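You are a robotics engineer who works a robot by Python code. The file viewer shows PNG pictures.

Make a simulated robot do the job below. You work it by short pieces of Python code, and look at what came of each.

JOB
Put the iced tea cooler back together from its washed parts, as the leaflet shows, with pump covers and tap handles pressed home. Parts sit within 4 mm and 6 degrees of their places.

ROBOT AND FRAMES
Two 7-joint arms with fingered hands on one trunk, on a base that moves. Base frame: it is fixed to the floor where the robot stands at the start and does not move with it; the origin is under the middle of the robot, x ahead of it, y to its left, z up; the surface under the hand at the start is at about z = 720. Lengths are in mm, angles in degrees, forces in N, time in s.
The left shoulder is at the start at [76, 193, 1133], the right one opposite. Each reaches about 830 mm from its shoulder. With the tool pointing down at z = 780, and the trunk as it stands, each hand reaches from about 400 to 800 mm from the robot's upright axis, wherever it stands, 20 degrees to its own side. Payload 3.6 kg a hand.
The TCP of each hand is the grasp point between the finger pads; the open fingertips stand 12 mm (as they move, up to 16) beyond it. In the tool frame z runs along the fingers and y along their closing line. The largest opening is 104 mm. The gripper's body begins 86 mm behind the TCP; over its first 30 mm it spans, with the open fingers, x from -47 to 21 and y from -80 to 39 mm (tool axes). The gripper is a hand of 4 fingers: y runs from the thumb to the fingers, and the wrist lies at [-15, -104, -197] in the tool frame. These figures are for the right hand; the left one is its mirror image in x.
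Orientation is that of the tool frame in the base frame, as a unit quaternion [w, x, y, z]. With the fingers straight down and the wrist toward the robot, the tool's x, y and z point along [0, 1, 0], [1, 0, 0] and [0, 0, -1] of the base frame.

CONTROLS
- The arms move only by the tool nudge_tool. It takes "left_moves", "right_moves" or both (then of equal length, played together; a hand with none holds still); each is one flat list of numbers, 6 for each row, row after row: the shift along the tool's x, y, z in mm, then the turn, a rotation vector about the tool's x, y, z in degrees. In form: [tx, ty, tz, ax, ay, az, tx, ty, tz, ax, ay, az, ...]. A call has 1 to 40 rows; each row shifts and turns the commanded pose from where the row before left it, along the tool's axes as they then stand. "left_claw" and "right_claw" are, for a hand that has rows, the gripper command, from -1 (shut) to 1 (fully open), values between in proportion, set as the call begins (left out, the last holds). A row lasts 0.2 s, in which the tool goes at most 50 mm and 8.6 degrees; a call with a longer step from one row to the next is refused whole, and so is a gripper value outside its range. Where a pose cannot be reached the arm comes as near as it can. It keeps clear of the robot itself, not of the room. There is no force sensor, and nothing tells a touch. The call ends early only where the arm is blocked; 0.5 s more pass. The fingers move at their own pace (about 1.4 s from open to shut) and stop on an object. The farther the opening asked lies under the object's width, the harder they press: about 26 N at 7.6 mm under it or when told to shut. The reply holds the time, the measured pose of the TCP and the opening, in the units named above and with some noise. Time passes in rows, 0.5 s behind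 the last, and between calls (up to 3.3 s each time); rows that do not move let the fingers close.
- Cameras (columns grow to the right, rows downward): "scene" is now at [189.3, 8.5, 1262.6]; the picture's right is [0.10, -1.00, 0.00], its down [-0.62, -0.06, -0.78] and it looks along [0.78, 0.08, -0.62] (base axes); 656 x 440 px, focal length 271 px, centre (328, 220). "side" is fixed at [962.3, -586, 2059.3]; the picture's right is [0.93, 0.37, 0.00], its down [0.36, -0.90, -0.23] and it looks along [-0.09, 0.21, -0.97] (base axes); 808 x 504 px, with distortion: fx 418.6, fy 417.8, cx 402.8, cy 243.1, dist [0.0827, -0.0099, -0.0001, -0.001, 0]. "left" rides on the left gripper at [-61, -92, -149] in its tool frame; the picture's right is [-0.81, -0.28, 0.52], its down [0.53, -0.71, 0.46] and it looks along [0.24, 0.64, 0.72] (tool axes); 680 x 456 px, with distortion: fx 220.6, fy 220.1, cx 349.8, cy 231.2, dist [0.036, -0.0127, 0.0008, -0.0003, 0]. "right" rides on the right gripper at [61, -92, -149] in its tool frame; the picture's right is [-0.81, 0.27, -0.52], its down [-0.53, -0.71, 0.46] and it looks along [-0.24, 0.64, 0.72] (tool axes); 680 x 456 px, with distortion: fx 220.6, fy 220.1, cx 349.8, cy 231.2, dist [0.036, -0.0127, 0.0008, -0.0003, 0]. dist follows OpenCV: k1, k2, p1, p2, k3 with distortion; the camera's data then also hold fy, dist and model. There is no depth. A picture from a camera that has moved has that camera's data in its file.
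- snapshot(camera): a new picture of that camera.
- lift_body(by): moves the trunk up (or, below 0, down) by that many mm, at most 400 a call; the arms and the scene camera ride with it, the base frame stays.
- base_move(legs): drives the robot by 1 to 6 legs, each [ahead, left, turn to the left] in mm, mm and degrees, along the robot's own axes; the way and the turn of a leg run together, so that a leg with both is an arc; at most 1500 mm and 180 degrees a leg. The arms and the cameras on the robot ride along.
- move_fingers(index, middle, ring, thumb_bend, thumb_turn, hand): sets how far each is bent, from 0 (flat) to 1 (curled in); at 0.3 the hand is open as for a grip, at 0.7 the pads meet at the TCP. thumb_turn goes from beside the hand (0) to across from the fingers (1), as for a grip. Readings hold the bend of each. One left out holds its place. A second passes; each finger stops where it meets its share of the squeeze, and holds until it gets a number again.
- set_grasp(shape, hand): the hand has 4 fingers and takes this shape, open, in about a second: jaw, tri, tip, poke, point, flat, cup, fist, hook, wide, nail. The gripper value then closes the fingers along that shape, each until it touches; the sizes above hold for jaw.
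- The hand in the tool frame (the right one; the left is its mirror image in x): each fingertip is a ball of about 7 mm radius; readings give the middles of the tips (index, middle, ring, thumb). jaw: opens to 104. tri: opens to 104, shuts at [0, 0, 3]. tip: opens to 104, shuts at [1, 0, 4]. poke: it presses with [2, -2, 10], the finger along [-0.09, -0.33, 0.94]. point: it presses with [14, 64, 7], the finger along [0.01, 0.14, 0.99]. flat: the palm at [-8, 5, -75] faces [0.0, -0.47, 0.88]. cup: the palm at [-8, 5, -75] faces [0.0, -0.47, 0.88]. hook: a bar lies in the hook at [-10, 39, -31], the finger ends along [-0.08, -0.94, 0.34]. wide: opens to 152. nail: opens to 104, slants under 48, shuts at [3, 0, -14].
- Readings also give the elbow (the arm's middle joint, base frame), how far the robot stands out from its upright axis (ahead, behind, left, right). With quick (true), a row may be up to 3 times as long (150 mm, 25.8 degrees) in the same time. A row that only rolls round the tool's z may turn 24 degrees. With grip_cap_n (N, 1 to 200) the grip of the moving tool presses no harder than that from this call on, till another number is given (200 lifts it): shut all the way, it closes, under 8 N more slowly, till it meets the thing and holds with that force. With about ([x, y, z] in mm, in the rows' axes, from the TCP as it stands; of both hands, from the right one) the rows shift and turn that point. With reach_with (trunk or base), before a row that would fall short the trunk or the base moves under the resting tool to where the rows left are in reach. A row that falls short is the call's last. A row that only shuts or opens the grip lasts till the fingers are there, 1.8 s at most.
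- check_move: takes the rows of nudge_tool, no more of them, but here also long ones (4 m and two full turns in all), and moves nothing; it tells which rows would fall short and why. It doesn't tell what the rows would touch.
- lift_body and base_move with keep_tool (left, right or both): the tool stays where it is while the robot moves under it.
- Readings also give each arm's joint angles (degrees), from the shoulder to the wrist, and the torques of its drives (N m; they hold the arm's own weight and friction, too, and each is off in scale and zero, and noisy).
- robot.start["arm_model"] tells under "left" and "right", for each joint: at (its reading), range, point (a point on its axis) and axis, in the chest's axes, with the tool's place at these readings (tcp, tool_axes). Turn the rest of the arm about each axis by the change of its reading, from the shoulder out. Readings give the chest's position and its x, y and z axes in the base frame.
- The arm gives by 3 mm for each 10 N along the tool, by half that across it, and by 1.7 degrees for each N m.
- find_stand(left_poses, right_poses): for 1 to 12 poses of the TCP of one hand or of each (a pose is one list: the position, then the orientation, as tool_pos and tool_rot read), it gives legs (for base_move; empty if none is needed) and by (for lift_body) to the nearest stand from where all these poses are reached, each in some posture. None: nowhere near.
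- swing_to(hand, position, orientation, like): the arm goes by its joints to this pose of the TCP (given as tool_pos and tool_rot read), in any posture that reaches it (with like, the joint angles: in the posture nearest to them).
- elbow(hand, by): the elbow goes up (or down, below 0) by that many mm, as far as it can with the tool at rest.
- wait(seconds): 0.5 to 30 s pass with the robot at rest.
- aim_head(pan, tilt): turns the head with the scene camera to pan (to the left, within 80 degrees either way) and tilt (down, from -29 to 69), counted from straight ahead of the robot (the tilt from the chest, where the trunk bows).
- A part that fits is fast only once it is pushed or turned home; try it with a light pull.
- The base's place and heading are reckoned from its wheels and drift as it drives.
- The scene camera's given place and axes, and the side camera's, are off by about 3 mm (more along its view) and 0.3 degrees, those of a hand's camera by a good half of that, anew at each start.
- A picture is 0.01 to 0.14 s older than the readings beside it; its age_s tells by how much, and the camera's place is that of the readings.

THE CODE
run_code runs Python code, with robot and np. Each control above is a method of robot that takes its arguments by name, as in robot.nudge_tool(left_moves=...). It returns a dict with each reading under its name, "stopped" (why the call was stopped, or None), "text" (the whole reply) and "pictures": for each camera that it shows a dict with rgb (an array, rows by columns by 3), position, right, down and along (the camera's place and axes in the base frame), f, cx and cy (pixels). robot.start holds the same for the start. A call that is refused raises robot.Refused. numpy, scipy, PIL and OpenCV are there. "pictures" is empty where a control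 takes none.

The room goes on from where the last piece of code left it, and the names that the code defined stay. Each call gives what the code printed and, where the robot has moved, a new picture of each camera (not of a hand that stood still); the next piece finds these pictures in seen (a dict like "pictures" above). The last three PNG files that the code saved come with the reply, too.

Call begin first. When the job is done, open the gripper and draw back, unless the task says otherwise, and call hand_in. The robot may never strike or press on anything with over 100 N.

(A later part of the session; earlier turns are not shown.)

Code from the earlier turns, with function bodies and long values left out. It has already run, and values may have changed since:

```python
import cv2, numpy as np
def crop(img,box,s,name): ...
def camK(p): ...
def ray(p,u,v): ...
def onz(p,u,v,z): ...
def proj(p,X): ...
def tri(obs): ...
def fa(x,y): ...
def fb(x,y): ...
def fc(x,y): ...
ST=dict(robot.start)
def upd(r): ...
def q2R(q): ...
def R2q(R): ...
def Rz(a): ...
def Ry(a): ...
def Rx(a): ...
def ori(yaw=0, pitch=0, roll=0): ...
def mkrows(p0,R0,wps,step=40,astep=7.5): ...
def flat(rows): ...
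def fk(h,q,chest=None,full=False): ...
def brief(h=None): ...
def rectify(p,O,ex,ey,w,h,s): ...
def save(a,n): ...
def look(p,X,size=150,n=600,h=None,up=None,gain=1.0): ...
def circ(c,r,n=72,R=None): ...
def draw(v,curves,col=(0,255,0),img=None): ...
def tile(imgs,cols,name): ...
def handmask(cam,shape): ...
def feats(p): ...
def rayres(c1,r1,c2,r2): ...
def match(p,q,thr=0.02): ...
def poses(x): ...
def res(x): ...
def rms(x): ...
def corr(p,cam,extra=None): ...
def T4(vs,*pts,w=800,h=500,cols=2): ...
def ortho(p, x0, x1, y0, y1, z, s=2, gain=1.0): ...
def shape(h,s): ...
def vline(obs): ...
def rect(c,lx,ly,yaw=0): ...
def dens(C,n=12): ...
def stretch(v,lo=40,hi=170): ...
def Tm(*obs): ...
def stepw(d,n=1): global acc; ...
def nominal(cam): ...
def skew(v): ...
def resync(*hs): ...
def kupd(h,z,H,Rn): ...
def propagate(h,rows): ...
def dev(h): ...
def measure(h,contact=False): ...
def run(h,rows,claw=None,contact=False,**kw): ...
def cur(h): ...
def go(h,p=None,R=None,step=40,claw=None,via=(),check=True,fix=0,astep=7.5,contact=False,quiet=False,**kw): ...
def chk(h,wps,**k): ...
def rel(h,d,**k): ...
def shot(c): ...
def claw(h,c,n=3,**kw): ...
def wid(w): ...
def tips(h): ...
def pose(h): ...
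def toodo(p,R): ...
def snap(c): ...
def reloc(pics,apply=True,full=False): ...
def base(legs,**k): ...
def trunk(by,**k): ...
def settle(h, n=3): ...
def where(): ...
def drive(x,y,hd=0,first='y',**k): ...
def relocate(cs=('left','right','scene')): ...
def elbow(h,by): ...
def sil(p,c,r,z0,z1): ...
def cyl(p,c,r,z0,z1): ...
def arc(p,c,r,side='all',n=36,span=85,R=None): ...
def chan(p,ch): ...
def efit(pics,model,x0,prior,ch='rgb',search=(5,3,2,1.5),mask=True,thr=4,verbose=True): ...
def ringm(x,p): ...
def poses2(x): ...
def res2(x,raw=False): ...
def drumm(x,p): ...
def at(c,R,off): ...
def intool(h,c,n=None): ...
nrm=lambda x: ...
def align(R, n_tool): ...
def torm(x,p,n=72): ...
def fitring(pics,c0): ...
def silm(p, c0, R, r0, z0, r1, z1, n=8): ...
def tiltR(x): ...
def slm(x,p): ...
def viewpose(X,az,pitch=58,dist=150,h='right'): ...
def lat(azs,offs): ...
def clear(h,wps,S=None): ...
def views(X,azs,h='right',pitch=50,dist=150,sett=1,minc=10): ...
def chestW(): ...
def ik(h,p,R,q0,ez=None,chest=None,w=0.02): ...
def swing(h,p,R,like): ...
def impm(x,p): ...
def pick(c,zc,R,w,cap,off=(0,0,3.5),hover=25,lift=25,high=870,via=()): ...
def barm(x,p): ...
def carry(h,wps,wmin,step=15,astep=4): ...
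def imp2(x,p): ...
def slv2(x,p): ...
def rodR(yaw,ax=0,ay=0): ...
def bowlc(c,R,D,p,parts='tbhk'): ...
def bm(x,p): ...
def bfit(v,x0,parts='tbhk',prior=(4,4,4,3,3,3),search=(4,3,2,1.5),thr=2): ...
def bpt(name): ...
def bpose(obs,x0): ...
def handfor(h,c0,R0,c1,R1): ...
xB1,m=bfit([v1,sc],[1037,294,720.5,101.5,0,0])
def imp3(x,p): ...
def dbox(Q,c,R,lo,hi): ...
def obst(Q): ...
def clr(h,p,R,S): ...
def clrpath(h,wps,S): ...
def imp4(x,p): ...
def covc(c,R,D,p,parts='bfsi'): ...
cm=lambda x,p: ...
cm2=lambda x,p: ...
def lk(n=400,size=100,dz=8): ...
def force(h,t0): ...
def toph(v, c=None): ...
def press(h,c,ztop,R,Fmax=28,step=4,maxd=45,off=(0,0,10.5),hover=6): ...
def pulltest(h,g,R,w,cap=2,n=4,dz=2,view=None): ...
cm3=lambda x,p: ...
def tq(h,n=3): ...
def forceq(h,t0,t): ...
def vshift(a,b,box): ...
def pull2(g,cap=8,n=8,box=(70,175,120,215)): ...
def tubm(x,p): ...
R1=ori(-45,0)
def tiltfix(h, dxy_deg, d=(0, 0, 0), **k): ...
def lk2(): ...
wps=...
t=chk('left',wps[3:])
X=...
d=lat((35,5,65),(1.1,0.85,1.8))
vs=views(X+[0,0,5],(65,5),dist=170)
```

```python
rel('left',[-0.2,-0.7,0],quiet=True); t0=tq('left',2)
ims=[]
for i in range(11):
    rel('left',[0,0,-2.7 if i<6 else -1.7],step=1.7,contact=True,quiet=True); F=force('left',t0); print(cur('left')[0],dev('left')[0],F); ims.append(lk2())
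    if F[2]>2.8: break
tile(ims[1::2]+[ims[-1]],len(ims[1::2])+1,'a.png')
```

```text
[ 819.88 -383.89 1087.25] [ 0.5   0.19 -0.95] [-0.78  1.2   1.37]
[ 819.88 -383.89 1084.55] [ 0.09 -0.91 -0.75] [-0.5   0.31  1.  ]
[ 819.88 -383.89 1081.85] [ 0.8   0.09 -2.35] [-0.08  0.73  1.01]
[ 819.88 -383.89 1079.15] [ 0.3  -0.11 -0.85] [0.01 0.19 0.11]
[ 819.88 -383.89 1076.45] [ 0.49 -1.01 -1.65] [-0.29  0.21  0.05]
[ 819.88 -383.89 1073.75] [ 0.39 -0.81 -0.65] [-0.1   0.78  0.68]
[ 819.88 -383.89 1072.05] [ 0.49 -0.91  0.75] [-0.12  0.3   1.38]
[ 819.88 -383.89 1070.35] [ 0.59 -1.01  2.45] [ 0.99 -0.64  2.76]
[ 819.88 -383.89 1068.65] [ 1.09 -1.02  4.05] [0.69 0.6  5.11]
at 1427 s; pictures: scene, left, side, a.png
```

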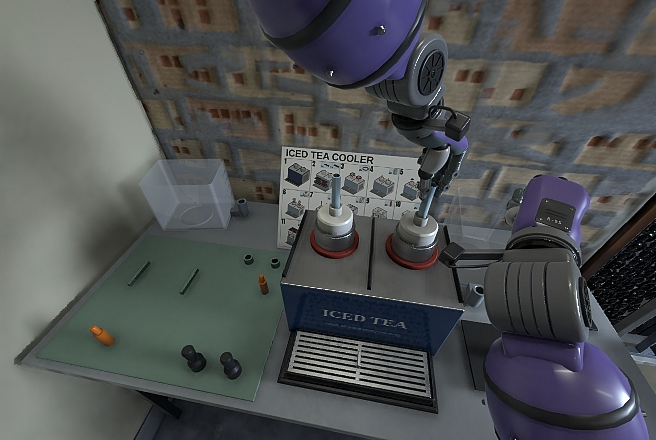

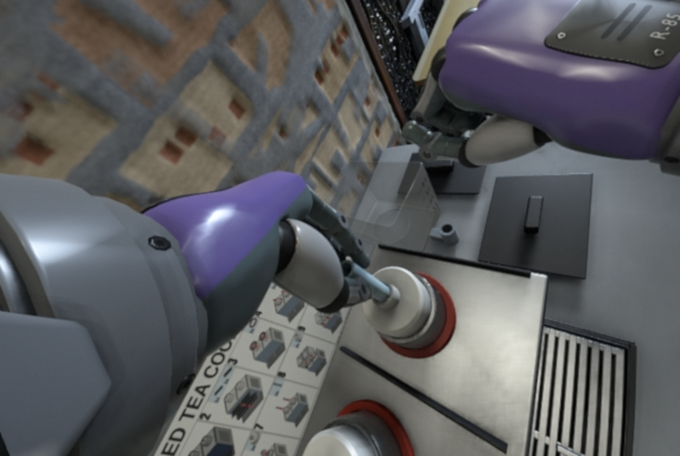

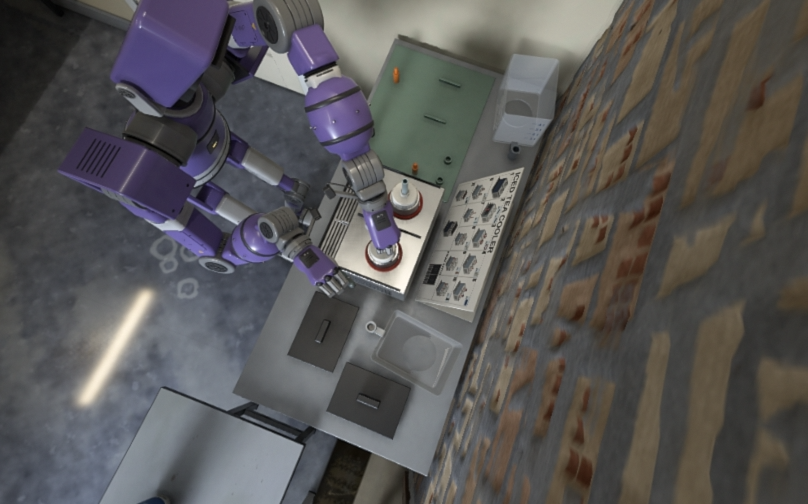

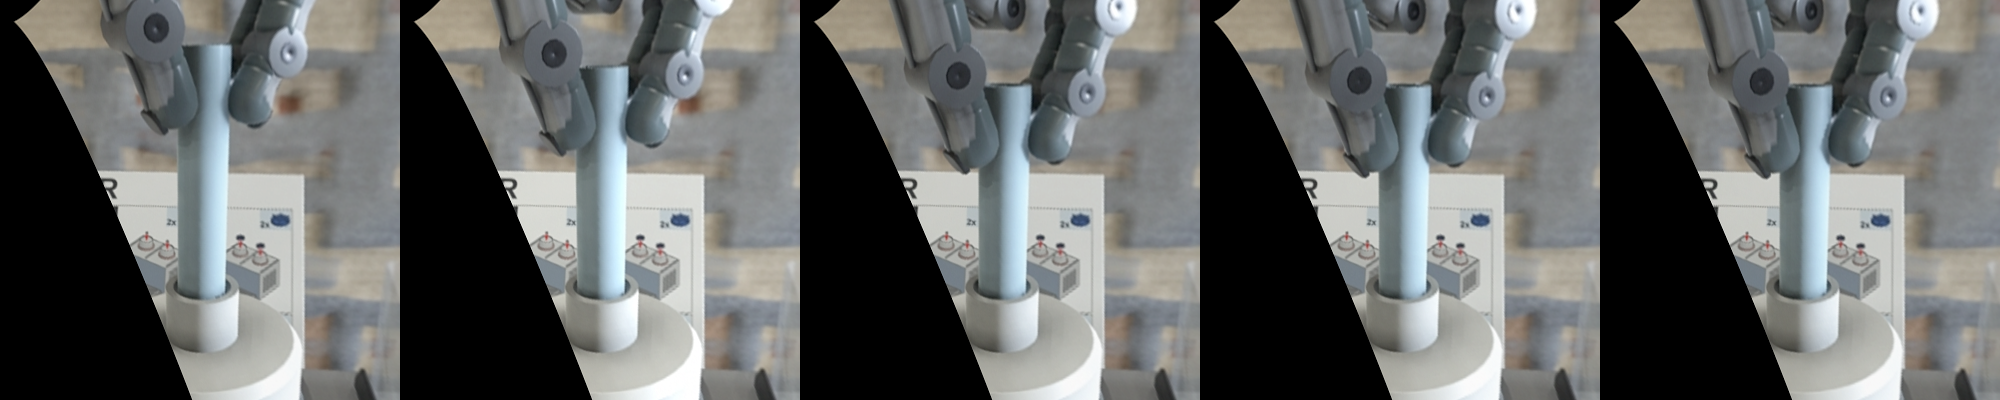

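```python
claw('left',wid(40),4,contact=True)
rel('left',[0,0,55],step=8); STACK=[1085,1085]
v=shot('right')
Xc=np.array([820.3,-381.6,976]); r_=look(v,Xc,110,530)['right']
ims=[lk2(),look(v,Xc+r_*8+[0,0,8],100,400,gain=1.3)]
wps=[(np.array([830,-200,1135.]),R1),(np.array([830,-20,1100.]),R1)]
print(chk('left',wps)[:200])
tile(ims,2,'a.png')
```

```text
go left est [ 820.   -383.65 1123.59] meas-est [ 0.18  0.35 -0.09] [-0.09 -0.06  0.07] w 41.1
every row is in reach
left fingertips at the last pose, as now bent (base frame): [[841.0, -40.0, 1096.0], [853.0, -27.0, 1096.0], [840.0, 8.0, 1156.0], [808.0, 5.0, 1097.0]]
at 1430 s; pictures: scene, left, side, a.png
```

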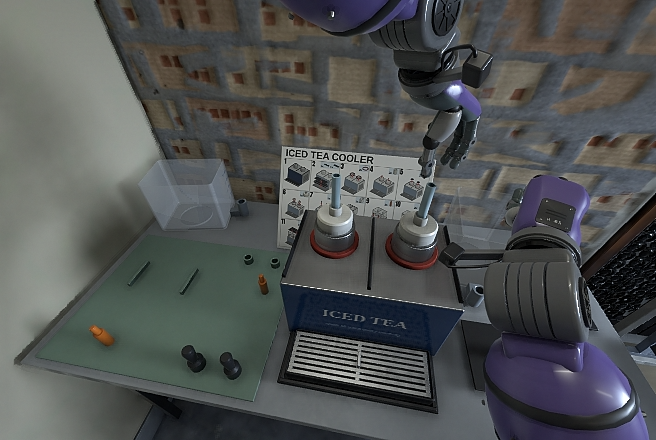

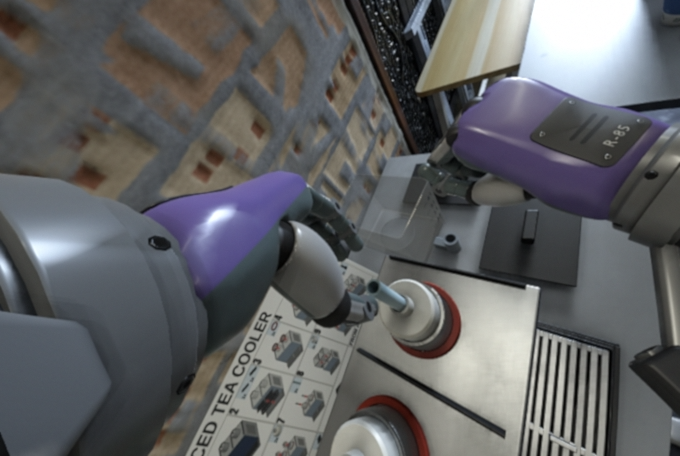

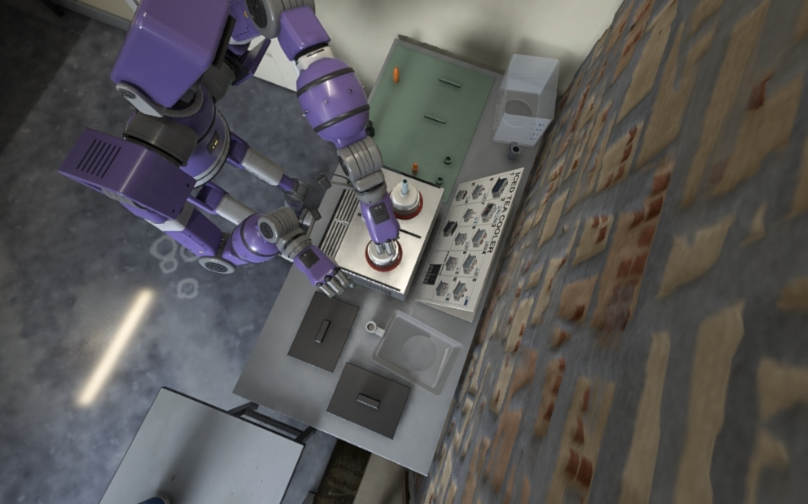

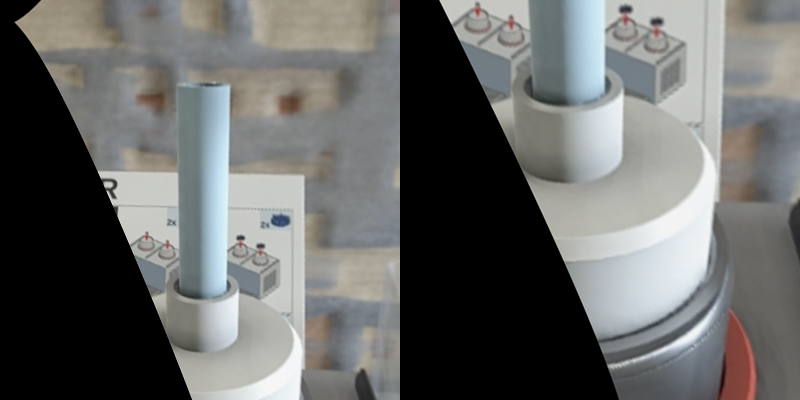

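```python
go('left',*wps[1],via=wps[:1]); go('left',[800,80,1080],ori(-30,10))
wps=[(np.array([830,-560,1100.]),ori(-10,50)),(np.array([800,-680,1100.]),ori(-10,45))]; print(clear('right',wps)); go('right',*wps[1],via=wps[:1])
print(ST['left_joint angles'],ST['left_elbow'])
p,R=cur('left'); q,e,el=ik('left',p,R,np.array([90,25,-60,90,50,-60,20.]),ez=1120); print(q,e,el)
if ST['left_joint angles'][5]>0 or ST['left_joint angles'][6]>140: swing('left',p,R,q)
```

```text
go left est [ 830.11  -19.57 1098.69] meas-est [ 0.08  0.23 -0.59] [-0.01  0.06  0.06] w 41.1
go left est [ 799.1    79.18 1080.01] meas-est [-0.62 -0.57  0.09] [-0.08 -0.23 -0.01] w 41.1
102.66485798134235
go right est [ 800.35 -679.94 1100.27] meas-est [0.25 0.03 0.23] [ 0.08 -0.04  0.07] w 96.4
[147.6, 78.6, -122.0, 94.5, -67.3, 46.0, 157.4] [398.1, 199.6, 1250.8]
[ 62.01  63.52 -10.52  94.16  83.95 -75.44 -18.17] 0.0 [ 432.19  176.21 1120.04]
swing None [62.1, 63.7, -10.7, 94.7, 83.8, -75.3, -17.6] [426.4, 179.9, 1119.3]
at 1440 s; pictures: scene, right, left, side
```

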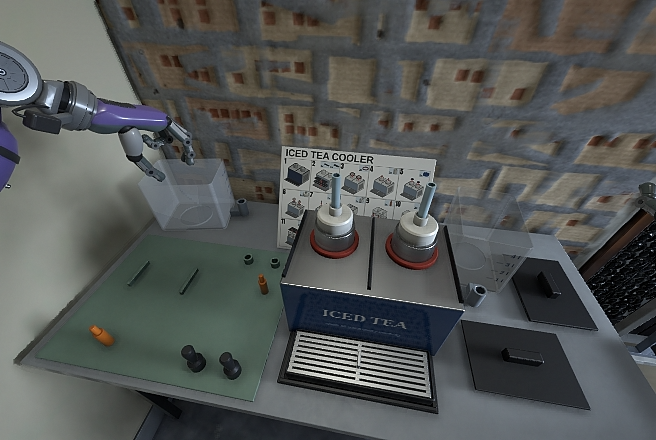

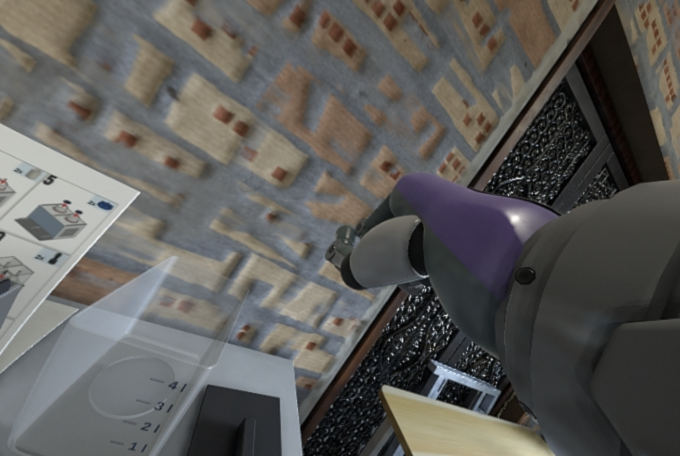

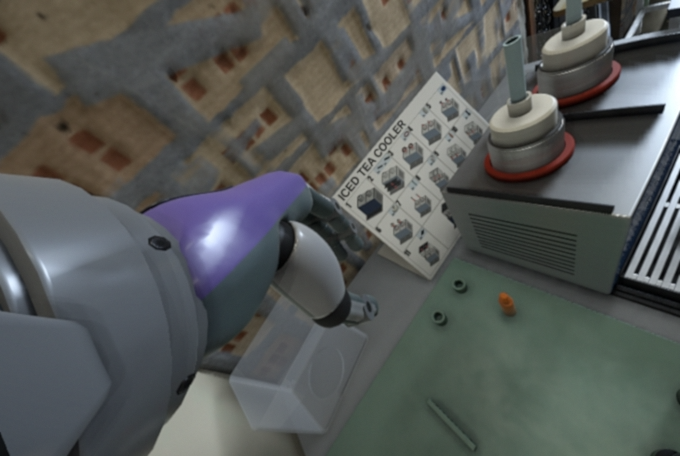

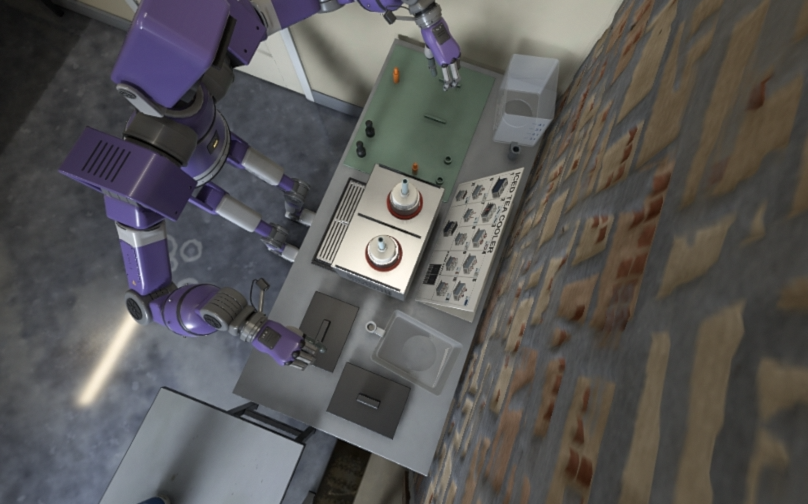

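```python
sc0=shot('scene')
go('left',[760,0,1060],ori(-20,15))
drive(290,-140,0,first='d'); relocate(); print(cur('left')[0],cur('right')[0],clear('right',[cur('right')]),ST['stands out'])
shape('left','jaw'); claw('left',wid(56),4)
go('left',[800,-60,1120],ori(-25,10)); settle('left',2); l0=shot('left'); sc=shot('scene')
tile([ortho(q,670,930,-480,-120,928,1.5,1.2) for q in (sc0,sc,l0)],3,'a.png')
save(ortho(l0,680,930,-330,-120,928,4,1.2),'b.png')
```

```text
go left est [ 760.75   -0.9  1060.62] meas-est [ 0.53 -0.6   0.38] [-0.12 -0.26 -0.21] w 41.1
base None [287.0, -140.6, 0.3]
left 6339; right 3833; scene 4655; reloc [-0.6   2.24 -0.   -0.    0.   -0.06] med px 0.23 0.12
where [ 288.22 -140.18   -0.05]
[ 785.5   152.5  1061.28] [ 825.16 -524.87 1100.55] 107.77026717686003 [554.0, 260.0, 556.0, 495.0]
go left est [ 800.04  -61.12 1119.87] meas-est [ 0.07 -0.94 -0.07] [ 0.09  0.06 -0.06] w 56.3
at 1454 s; pictures: scene, right, left, side, a.png, b.png
```

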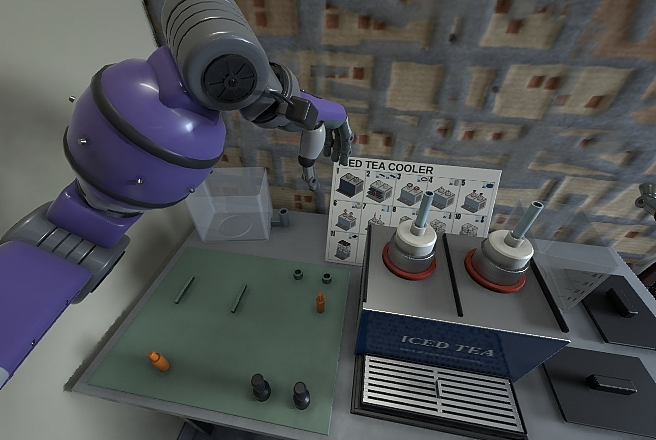

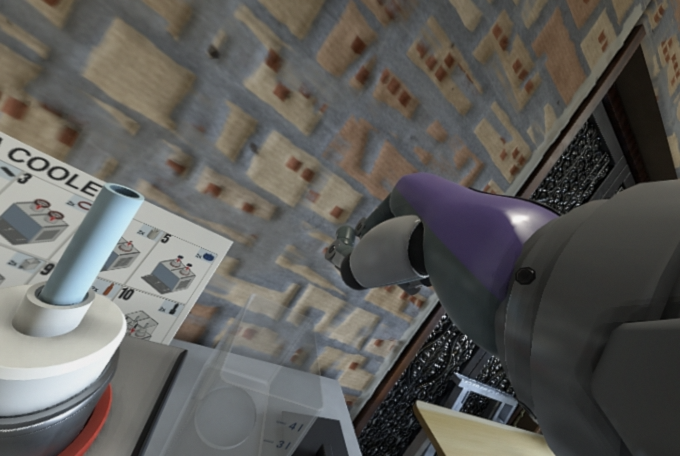

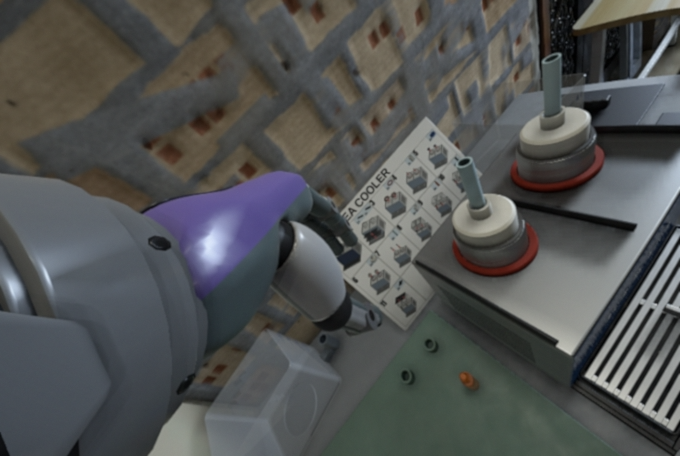

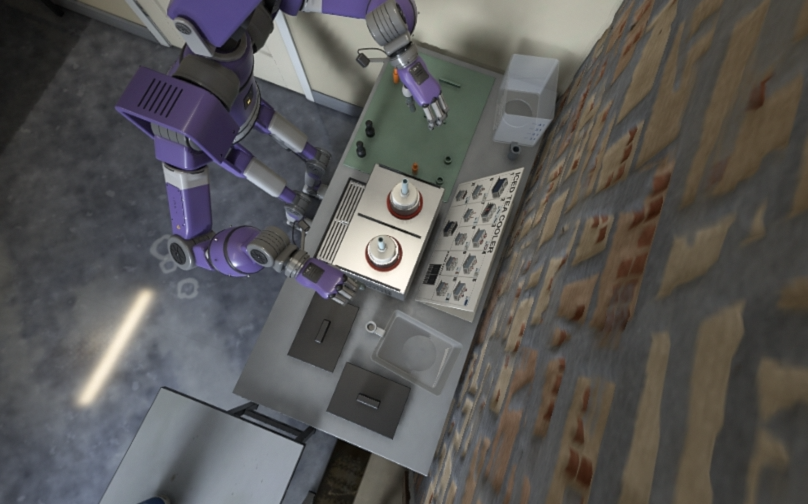

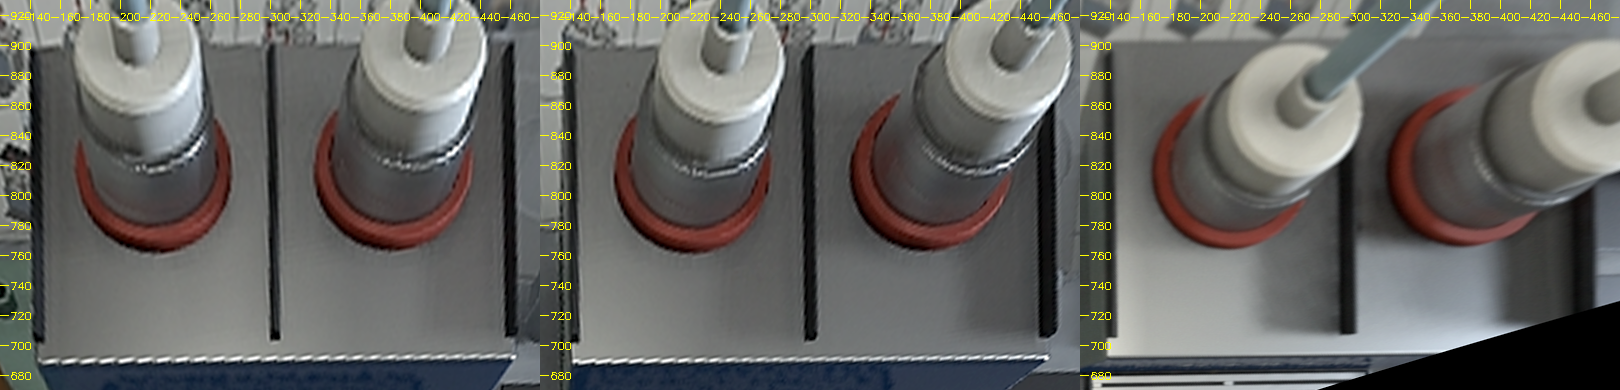

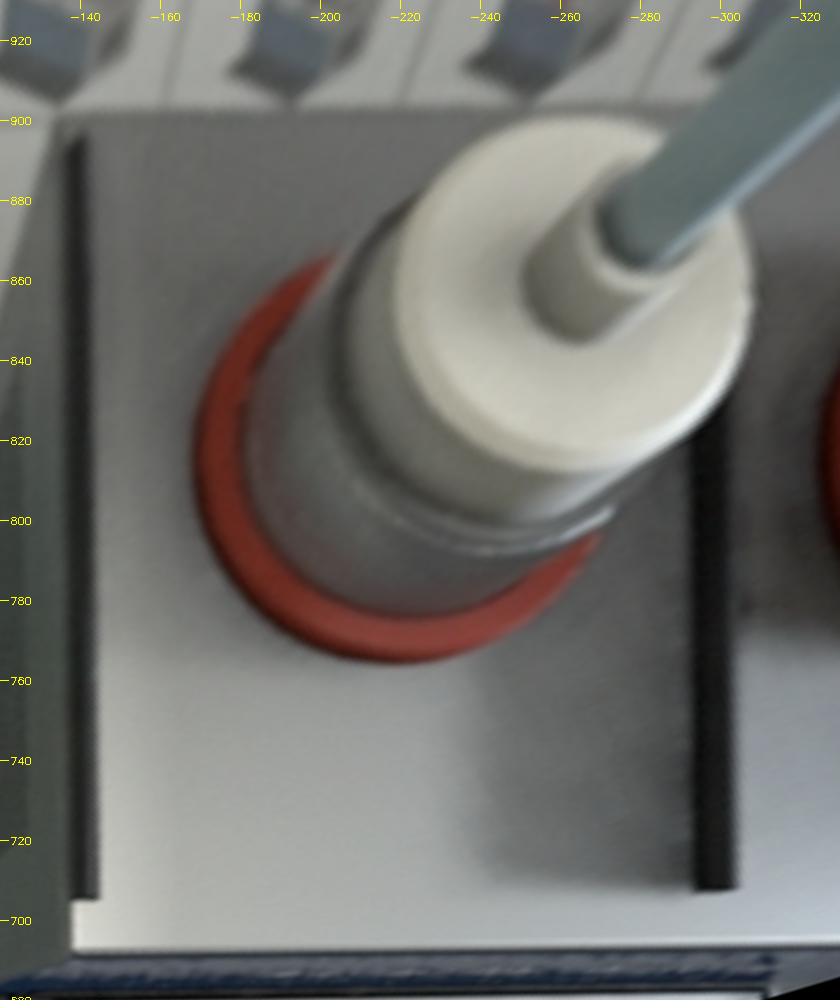

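```python
go('left',[850,120,1040],ori(0,20)); B1v=[]
for p,R in (([900,290,990],ori(10,22)),([920,230,990],ori(30,20))):
    go('left',p,R,step=30); settle('left',2); B1v.append(shot('left')); print(ST['stands out'])
xB1,m=bfit(B1v+[shot('scene')],xB1,prior=(4,4,0.5,3,.3,.3))
cB=xB1[:3]; RB=Rz(xB1[3]); Rg=ori(xB1[3]-90,20)
g=at(cB+RB@[-20,72,177-58],Rg,[0,0,3.5]); print(g)
go('left',g+[0,0,100],Rg,step=25); settle('left',1)
go('left',g+[0,0,10],Rg,step=12); settle('left',1); t0=tq('left',2)
for i in range(10):
    rel('left',[0,0,-3],step=3,contact=True,quiet=True); F=force('left',t0); print(58-10+3*(i+1),dev('left')[0],F,ST['left_fingertips'])
    if F[2]>2.5: break
```

```text
go left est [ 850.06  120.68 1040.18] meas-est [0.05 0.46 0.11] [-0.01 -0.08  0.1 ] w 56.3
go left est [899.65 289.76 990.28] meas-est [-0.31 -0.12  0.22] [-0.09 -0.07 -0.14] w 56.3
[663.0, 260.0, 533.0, 495.0]
go left est [920.16 229.3  990.55] meas-est [ 0.2  -0.99  0.74] [0.12 0.01 0.4 ] w 56.3
[680.0, 260.0, 469.0, 495.0]
fit [1037.34  292.76  721.16  102.77    0.18   -0.23] n [117, 108, 118] med [0.29, 0.42, 0.46]
[970.38 257.07 843.45]
go left est [970.4  257.79 943.82] meas-est [0.05 0.93 0.47] [ 0.19  0.09 -0.04] w 56.3
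go left est [969.84 256.89 853.14] meas-est [-0.9  -0.37 -0.55] [ 0.13 -0.    0.02] w 56.3
51 [-0.06 -0.67  0.42] [-0.98 -0.36  0.39] [[-6.4, 34.5, 4.4], [10.4, 34.8, 4.2], [27.5, 35.4, -0.5], [0.1, -36.0, 2.5]]
54 [ 0.55 -0.07  0.42] [-0.72 -0.08  0.18] [[-6.4, 34.5, 4.4], [10.4, 34.8, 4.2], [27.5, 35.4, -0.5], [0.1, -36.0, 2.5]]
57 [0.45 0.43 0.22] [-2.16 -0.51  1.73] [[-6.4, 34.5, 4.4], [10.4, 34.8, 4.2], [27.5, 35.4, -0.5], [0.1, -36.0, 2.5]]
60 [ 0.25 -0.17 -0.18] [ 2.73  0.48 -1.5 ] [[-6.4, 34.5, 4.4], [10.4, 34.8, 4.2], [27.5, 35.4, -0.5], [0.1, -36.0, 2.5]]
63 [ 0.55 -0.17 -0.88] [-2.13 -0.42  1.37] [[-6.4, 34.5, 4.4], [10.4, 34.8, 4.2], [27.5, 35.4, -0.5], [0.1, -36.0, 2.5]]
66 [-0.46 -0.66  0.92] [-2.39 -0.58  1.3 ] [[-6.4, 34.5, 4.4], [10.4, 34.8, 4.2], [27.5, 35.4, -0.5], [0.1, -36.0, 2.5]]
69 [ 0.84 -1.87  0.72] [-0.61 -0.39  0.45] [[-6.4, 34.5, 4.4], [10.4, 34.8, 4.2], [27.5, 35.4, -0.5], [0.1, -36.0, 2.5]]
72 [ 1.34 -1.57 -0.08] [-1.7  -0.29  0.78] [[-6.4, 34.5, 4.4], [10.4, 34.8, 4.2], [27.5, 35.4, -0.5], [0.1, -36.0, 2.5]]
75 [ 2.05 -0.38 -0.78] [ 5.05  1.57 -2.46] [[-6.5, 36.5, 4.0], [10.4, 34.8, 4.2], [27.5, 35.4, -0.5], [0.1, -36.0, 2.5]]
78 [ 1.74 -0.98  1.52] [ 4.59  1.07 -0.03] [[-6.0, 35.4, 3.9], [10.4, 34.8, 4.2], [27.5, 35.4, -0.5], [0.1, -36.0, 2.5]]
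at 1475 s; pictures: scene, left, side
```

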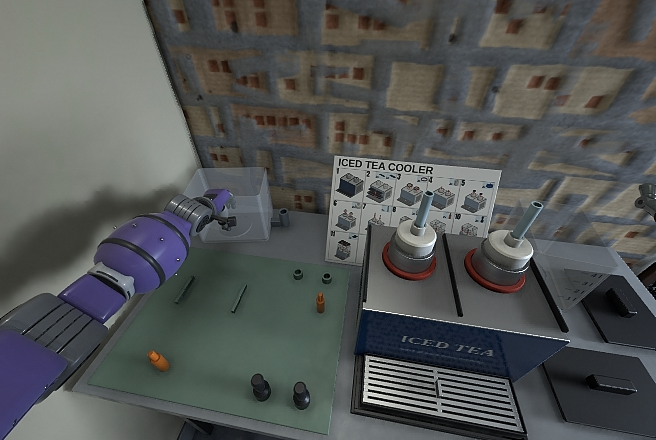

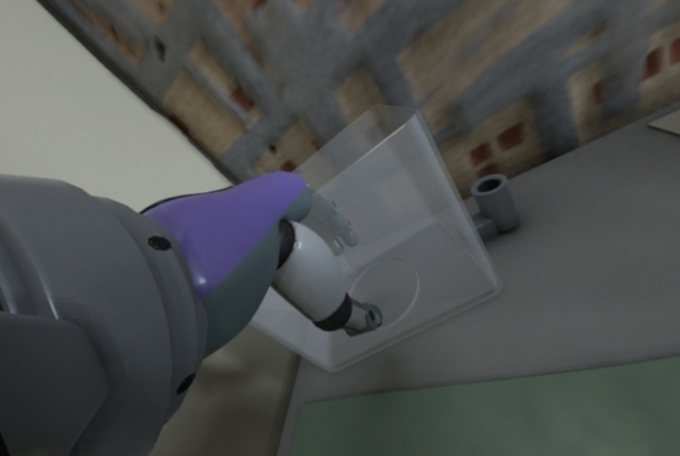

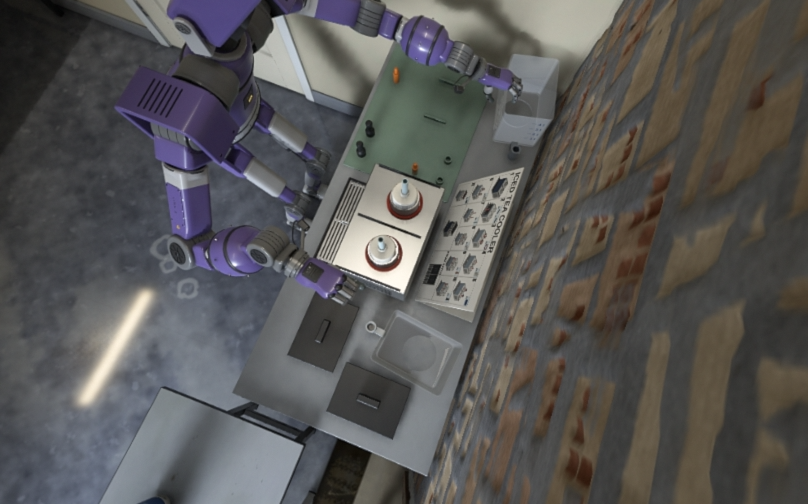

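```python
rel('left',[0,0,3],step=3,contact=True,quiet=True)
claw('left',-1,8,grip_cap_n=200,contact=True); print(ST['left_gripper_width'],ST['left_fingertips'],dev('left'))
v0=shot('left'); s0=shot('scene'); x0_,m=bfit([v0,s0],xB1,search=(6,4,3,2,1.5))
rel('left',[0,0,20],step=2.5,contact=True); print(ST['left_gripper_width'],ST['left_fingertips'])
v1=shot('left'); sc=shot('scene'); x1_,m=bfit([v1,sc],x0_+[0,0,17,0,0,0],search=(8,6,4,3,2,1.5),prior=(8,8,8,8,8,8))
XB=np.array([1040,275,820.])
tile([draw(look(v1,XB,400,700,gain=1.3),m(x1_,v1)),draw(look(sc,XB,400,700,gain=1.3),m(x1_,sc))],2,'a.png')
def brel(h,x):
    p,R=cur(h); Rb=rodR(*x[3:]); return R.T@(x[:3]-p),R.T@Rb
print(brel('left',x1_))
```

```text
7.3 [[-6.4, 18.0, 2.1], [11.4, 4.0, 4.8], [27.0, 12.7, -2.1], [0.4, -5.4, 1.2]] (array([-0.36, -1.36,  0.42]), array([-0.45,  0.85, -0.09]))
fit [1037.5   300.65  725.25  104.11    1.33    0.51] n [62, 111] med [0.35, 0.54]
go left est [969.79 257.18 846.18] meas-est [ 0.84 -1.37 -0.58] [-1.02  0.71 -0.03] w 3.8
3.8 [[-6.4, 15.3, 1.8], [10.6, -0.2, 4.4], [26.6, 7.6, -1.5], [-2.9, -3.9, 2.1]]
fit [1028.42  297.73  742.9   105.23    0.33    2.07] n [51, 96] med [0.35, 0.7]
(array([ 26.33,  26.81, 119.73]), array([[ 1.  , -0.04, -0.01],
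       [-0.03, -0.93,  0.37],
       [-0.03, -0.37, -0.93]]))
at 1482 s; pictures: scene, left, side, a.png
```

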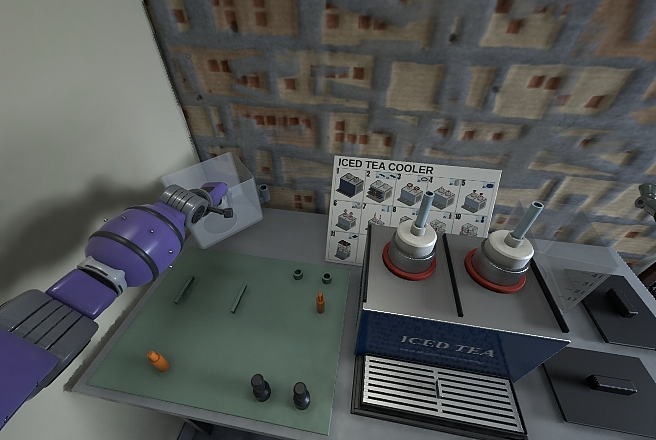

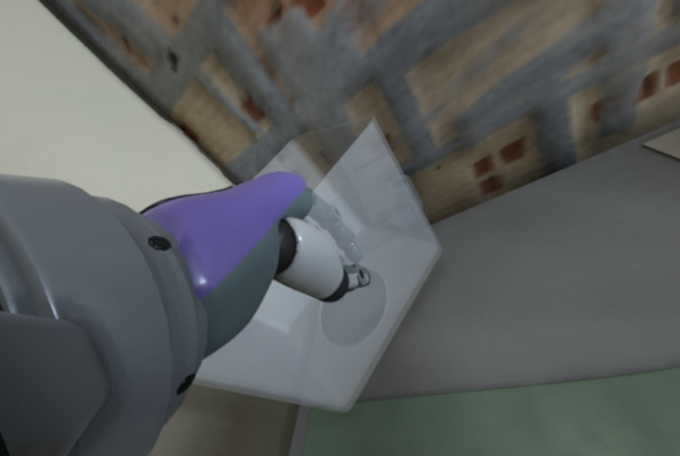

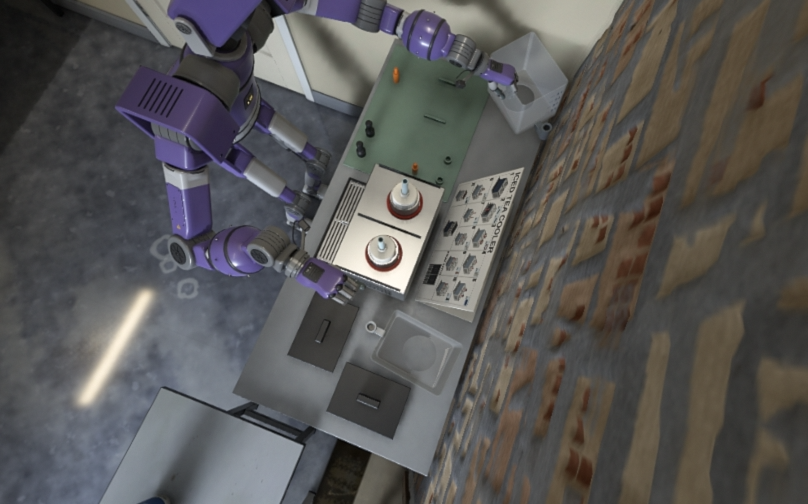

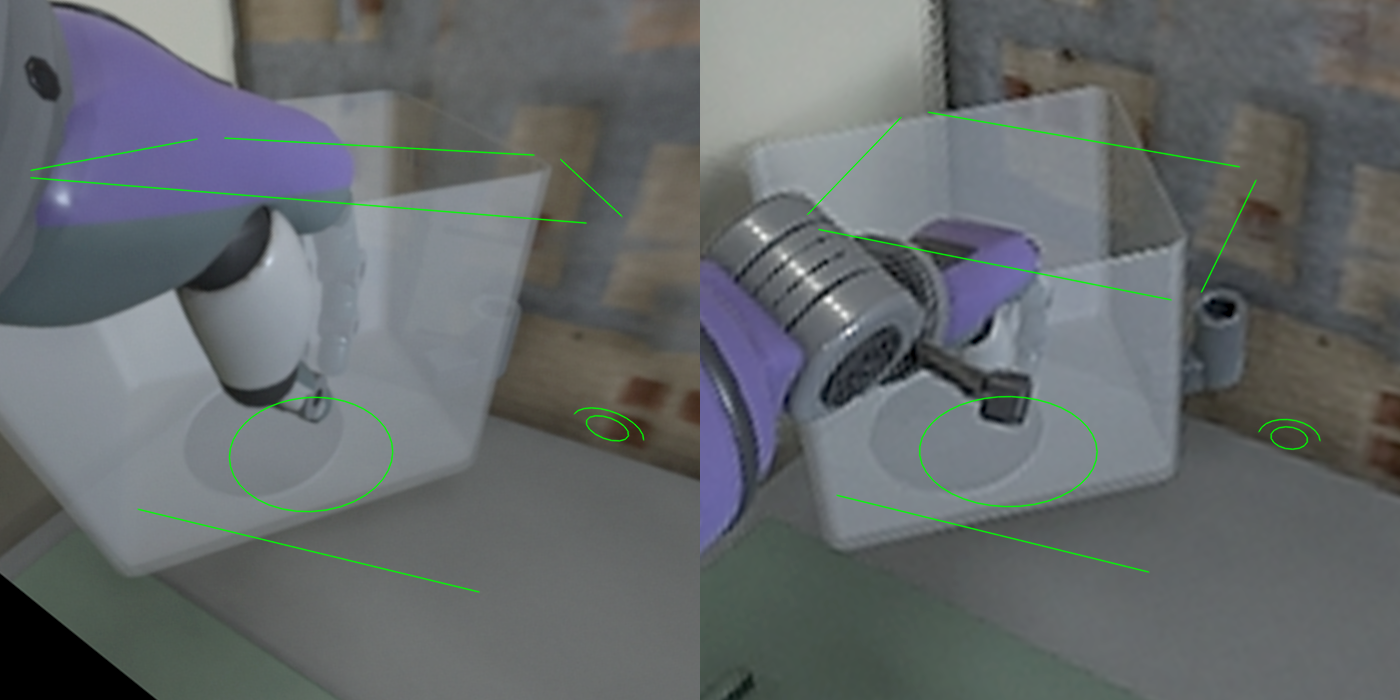

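```python
lv=look(v1,XB,400,700,gain=1.3); ls=look(sc,XB,400,700,gain=1.3)
x1_=bpose([(ls,'flt',483,243),(ls,'frt',402,88),(ls,'brt',245,108),(ls,'blt',52,152),(ls,'blb',140,550),(ls,'flb',477,475),(ls,'tap',520,305),(ls,'hole',256,430),(lv,'flt',550,168),(lv,'frt',393,92),(lv,'blb',128,576),(lv,'flb',472,465),(lv,'hole',263,438)],[1020,320,750,135,0,0])
v1=shot('left'); sc=shot('scene')
x2_,m=bfit([v1,sc],x1_)
tile([draw(look(v1,XB,400,700,gain=1.3),m(x2_,v1)),draw(look(sc,XB,400,700,gain=1.3),m(x2_,sc))],2,'a.png')
Rb=rodR(*x2_[3:]); print([(n,(x2_[:3]+Rb@bpt(n)).round()) for n in('flb','frb','blb','brb','brt','tap')]); print(brel('left',x2_))
```

```text
pose [1016.56  323.31  759.    135.19   -0.11    4.18] res [24.82 25.08 87.25 44.64 23.16  4.01 16.26  5.22 11.78 25.14 20.13  8.19  8.85]
fit [1013.02  324.55  756.19  133.97   -1.64    1.19] n [48, 106] med [0.59, 0.52]
[('flb', array([1044.,  190.,  759.])), ('frb', array([1146.,  289.,  754.])), ('blb', array([901., 339., 758.])), ('brb', array([1003.,  437.,  753.])), ('brt', array([1006.,  442.,  930.])), ('tap', array([1129.,  207.,  812.]))]
(array([ 55.92,  22.82, 104.2 ]), array([[ 0.86, -0.52,  0.03],
       [-0.49, -0.79,  0.37],
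       [-0.17, -0.33, -0.93]]))
at 1482 s; pictures: a.png
```

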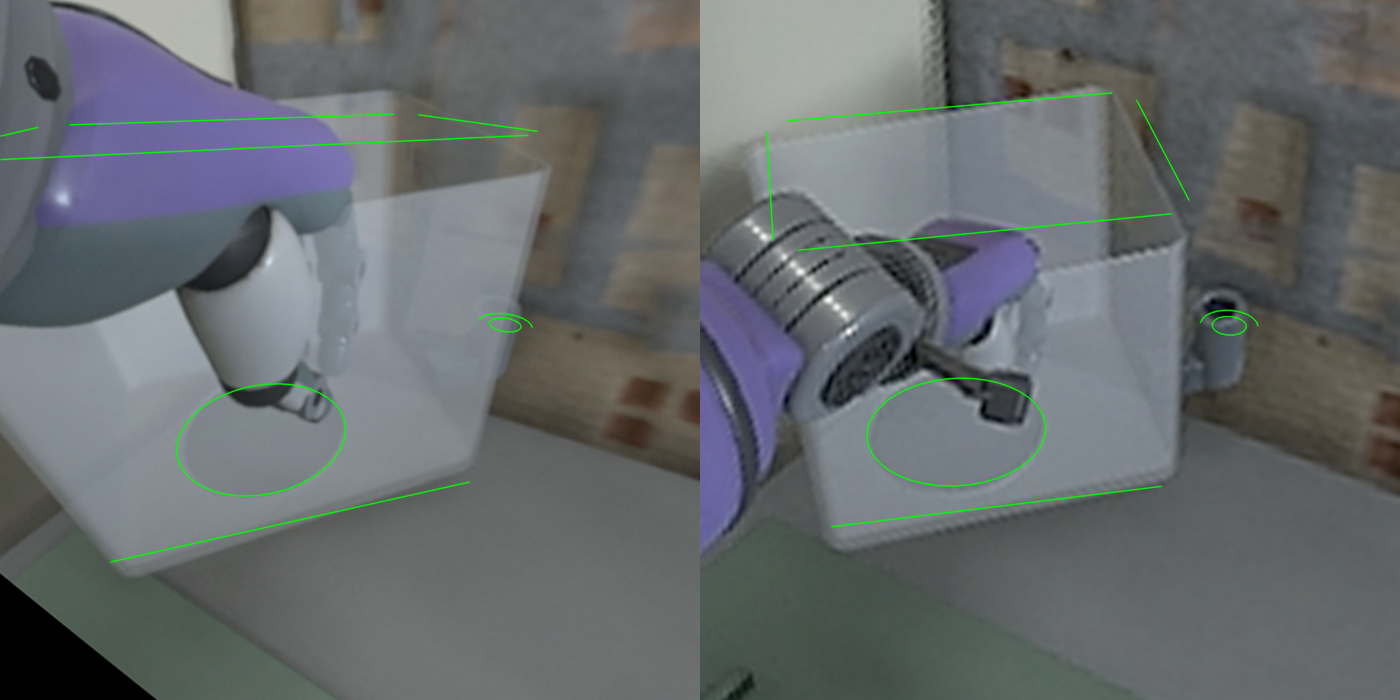

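```python
x1_=bpose([(ls,'flt',483,243),(ls,'frt',402,88),(ls,'brt',52,152),(ls,'blb',140,550),(ls,'flb',477,475),(ls,'tap',520,305),(ls,'hole',256,430),(lv,'flt',550,168),(lv,'frt',393,92),(lv,'blb',128,576),(lv,'flb',472,465),(lv,'hole',263,438)],[1020,320,750,135,0,0])
x2_,m=bfit([v1,sc],x1_)
tile([draw(look(v1,XB,400,700,gain=1.3),m(x2_,v1)),draw(look(sc,XB,400,700,gain=1.3),m(x2_,sc))],2,'a.png')
Rb=rodR(*x2_[3:]); print([(n,(x2_[:3]+Rb@bpt(n)).round()) for n in('flb','frb','blb','brb','brt','tap')]); print(brel('left',x2_))
```

```text
pose [1020.69  329.37  748.92  138.46    2.33   -8.04] res [1.55 2.65 3.66 4.73 2.29 2.25 1.05 1.75 2.06 2.75 2.83 5.65]
fit [1019.83  329.25  752.12  137.72    2.4    -8.45] n [75, 128] med [0.26, 0.3]
[('flb', array([1059.,  197.,  752.])), ('frb', array([1154.,  302.,  771.])), ('blb', array([908., 336., 736.])), ('brb', array([1002.,  441.,  754.])), ('brt', array([976., 434., 929.])), ('tap', array([1133.,  215.,  820.]))]
(array([ 58.99,  28.64, 110.66]), array([[ 0.82, -0.57, -0.01],
       [-0.56, -0.81,  0.19],
       [-0.12, -0.16, -0.98]]))
at 1482 s; pictures: a.png
```

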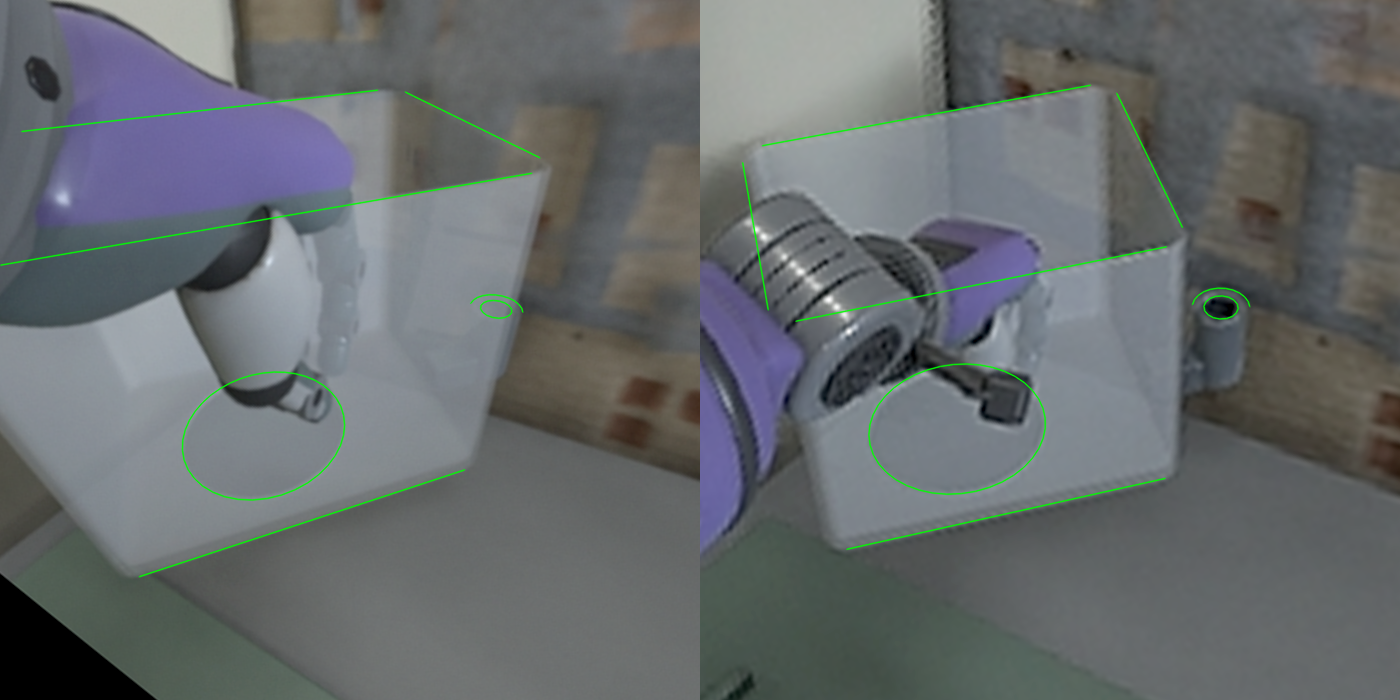

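```python
c0=x2_[:3]; R0=rodR(*x2_[3:])
wA=handfor('left',c0,R0,[1025,270,745],Rz(118)); wB=handfor('left',c0,R0,[1030,215,733],Rz(97))
print(wA[0],wB[0]); t=chk('left',[wA,wB,(wB[0]-[0,0,12],wB[1])]); print(t[:300])
if 'short' not in t:
    go('left',*wA,step=8,astep=2,contact=True); go('left',*wB,step=8,astep=2,contact=True); print(ST['left_fingertips'],ST['left_joint angles'],ST['left_elbow'])
    v1=shot('left'); sc=shot('scene'); XB=np.array([1030,200,820.])
    x3_,m=bfit([v1,sc],[1030,215,733,97,0,0],search=(8,6,4,3,2,1.5),prior=(6,6,6,6,6,6)); print(brel('left',x3_))
    tile([draw(look(v1,XB,400,700,gain=1.3),m(x3_,v1)),draw(look(sc,XB,400,700,gain=1.3),m(x3_,sc))],2,'a.png')
```

```text
[968.72 218.01 848.32] [958.82 186.63 836.32]
every row is in reach
left fingertips at the last pose, as now bent (base frame): [[968.0, 177.0, 826.0], [962.0, 199.0, 820.0], [975.0, 210.0, 828.0], [952.0, 189.0, 822.0]]
go left est [968.72 218.01 848.32] meas-est [ 0.19  0.91 -0.22] [-0.21  0.1  -0.2 ] w 2.6
go left est [958.82 186.63 836.32] meas-est [-0.21 -0.65  0.68] [-0.37 -0.21 -0.16] w 2.1
[[-5.9, 17.0, 2.9], [10.9, -1.6, 3.6], [27.1, 3.9, -1.6], [-2.9, -3.9, 2.1]] [72.3, 36.1, -36.1, 46.0, 83.8, -45.8, -47.6] [554.7, 228.1, 1056.4]
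fit [1031.84  227.93  736.22  105.51    1.84   -2.54] n [67, 134] med [0.45, 0.34]
(array([ 71.25,  24.95, 106.57]), array([[ 0.73, -0.69, -0.06],
       [-0.67, -0.72,  0.17],
       [-0.16, -0.09, -0.98]]))
at 1488 s; pictures: scene, left, side, a.png
```

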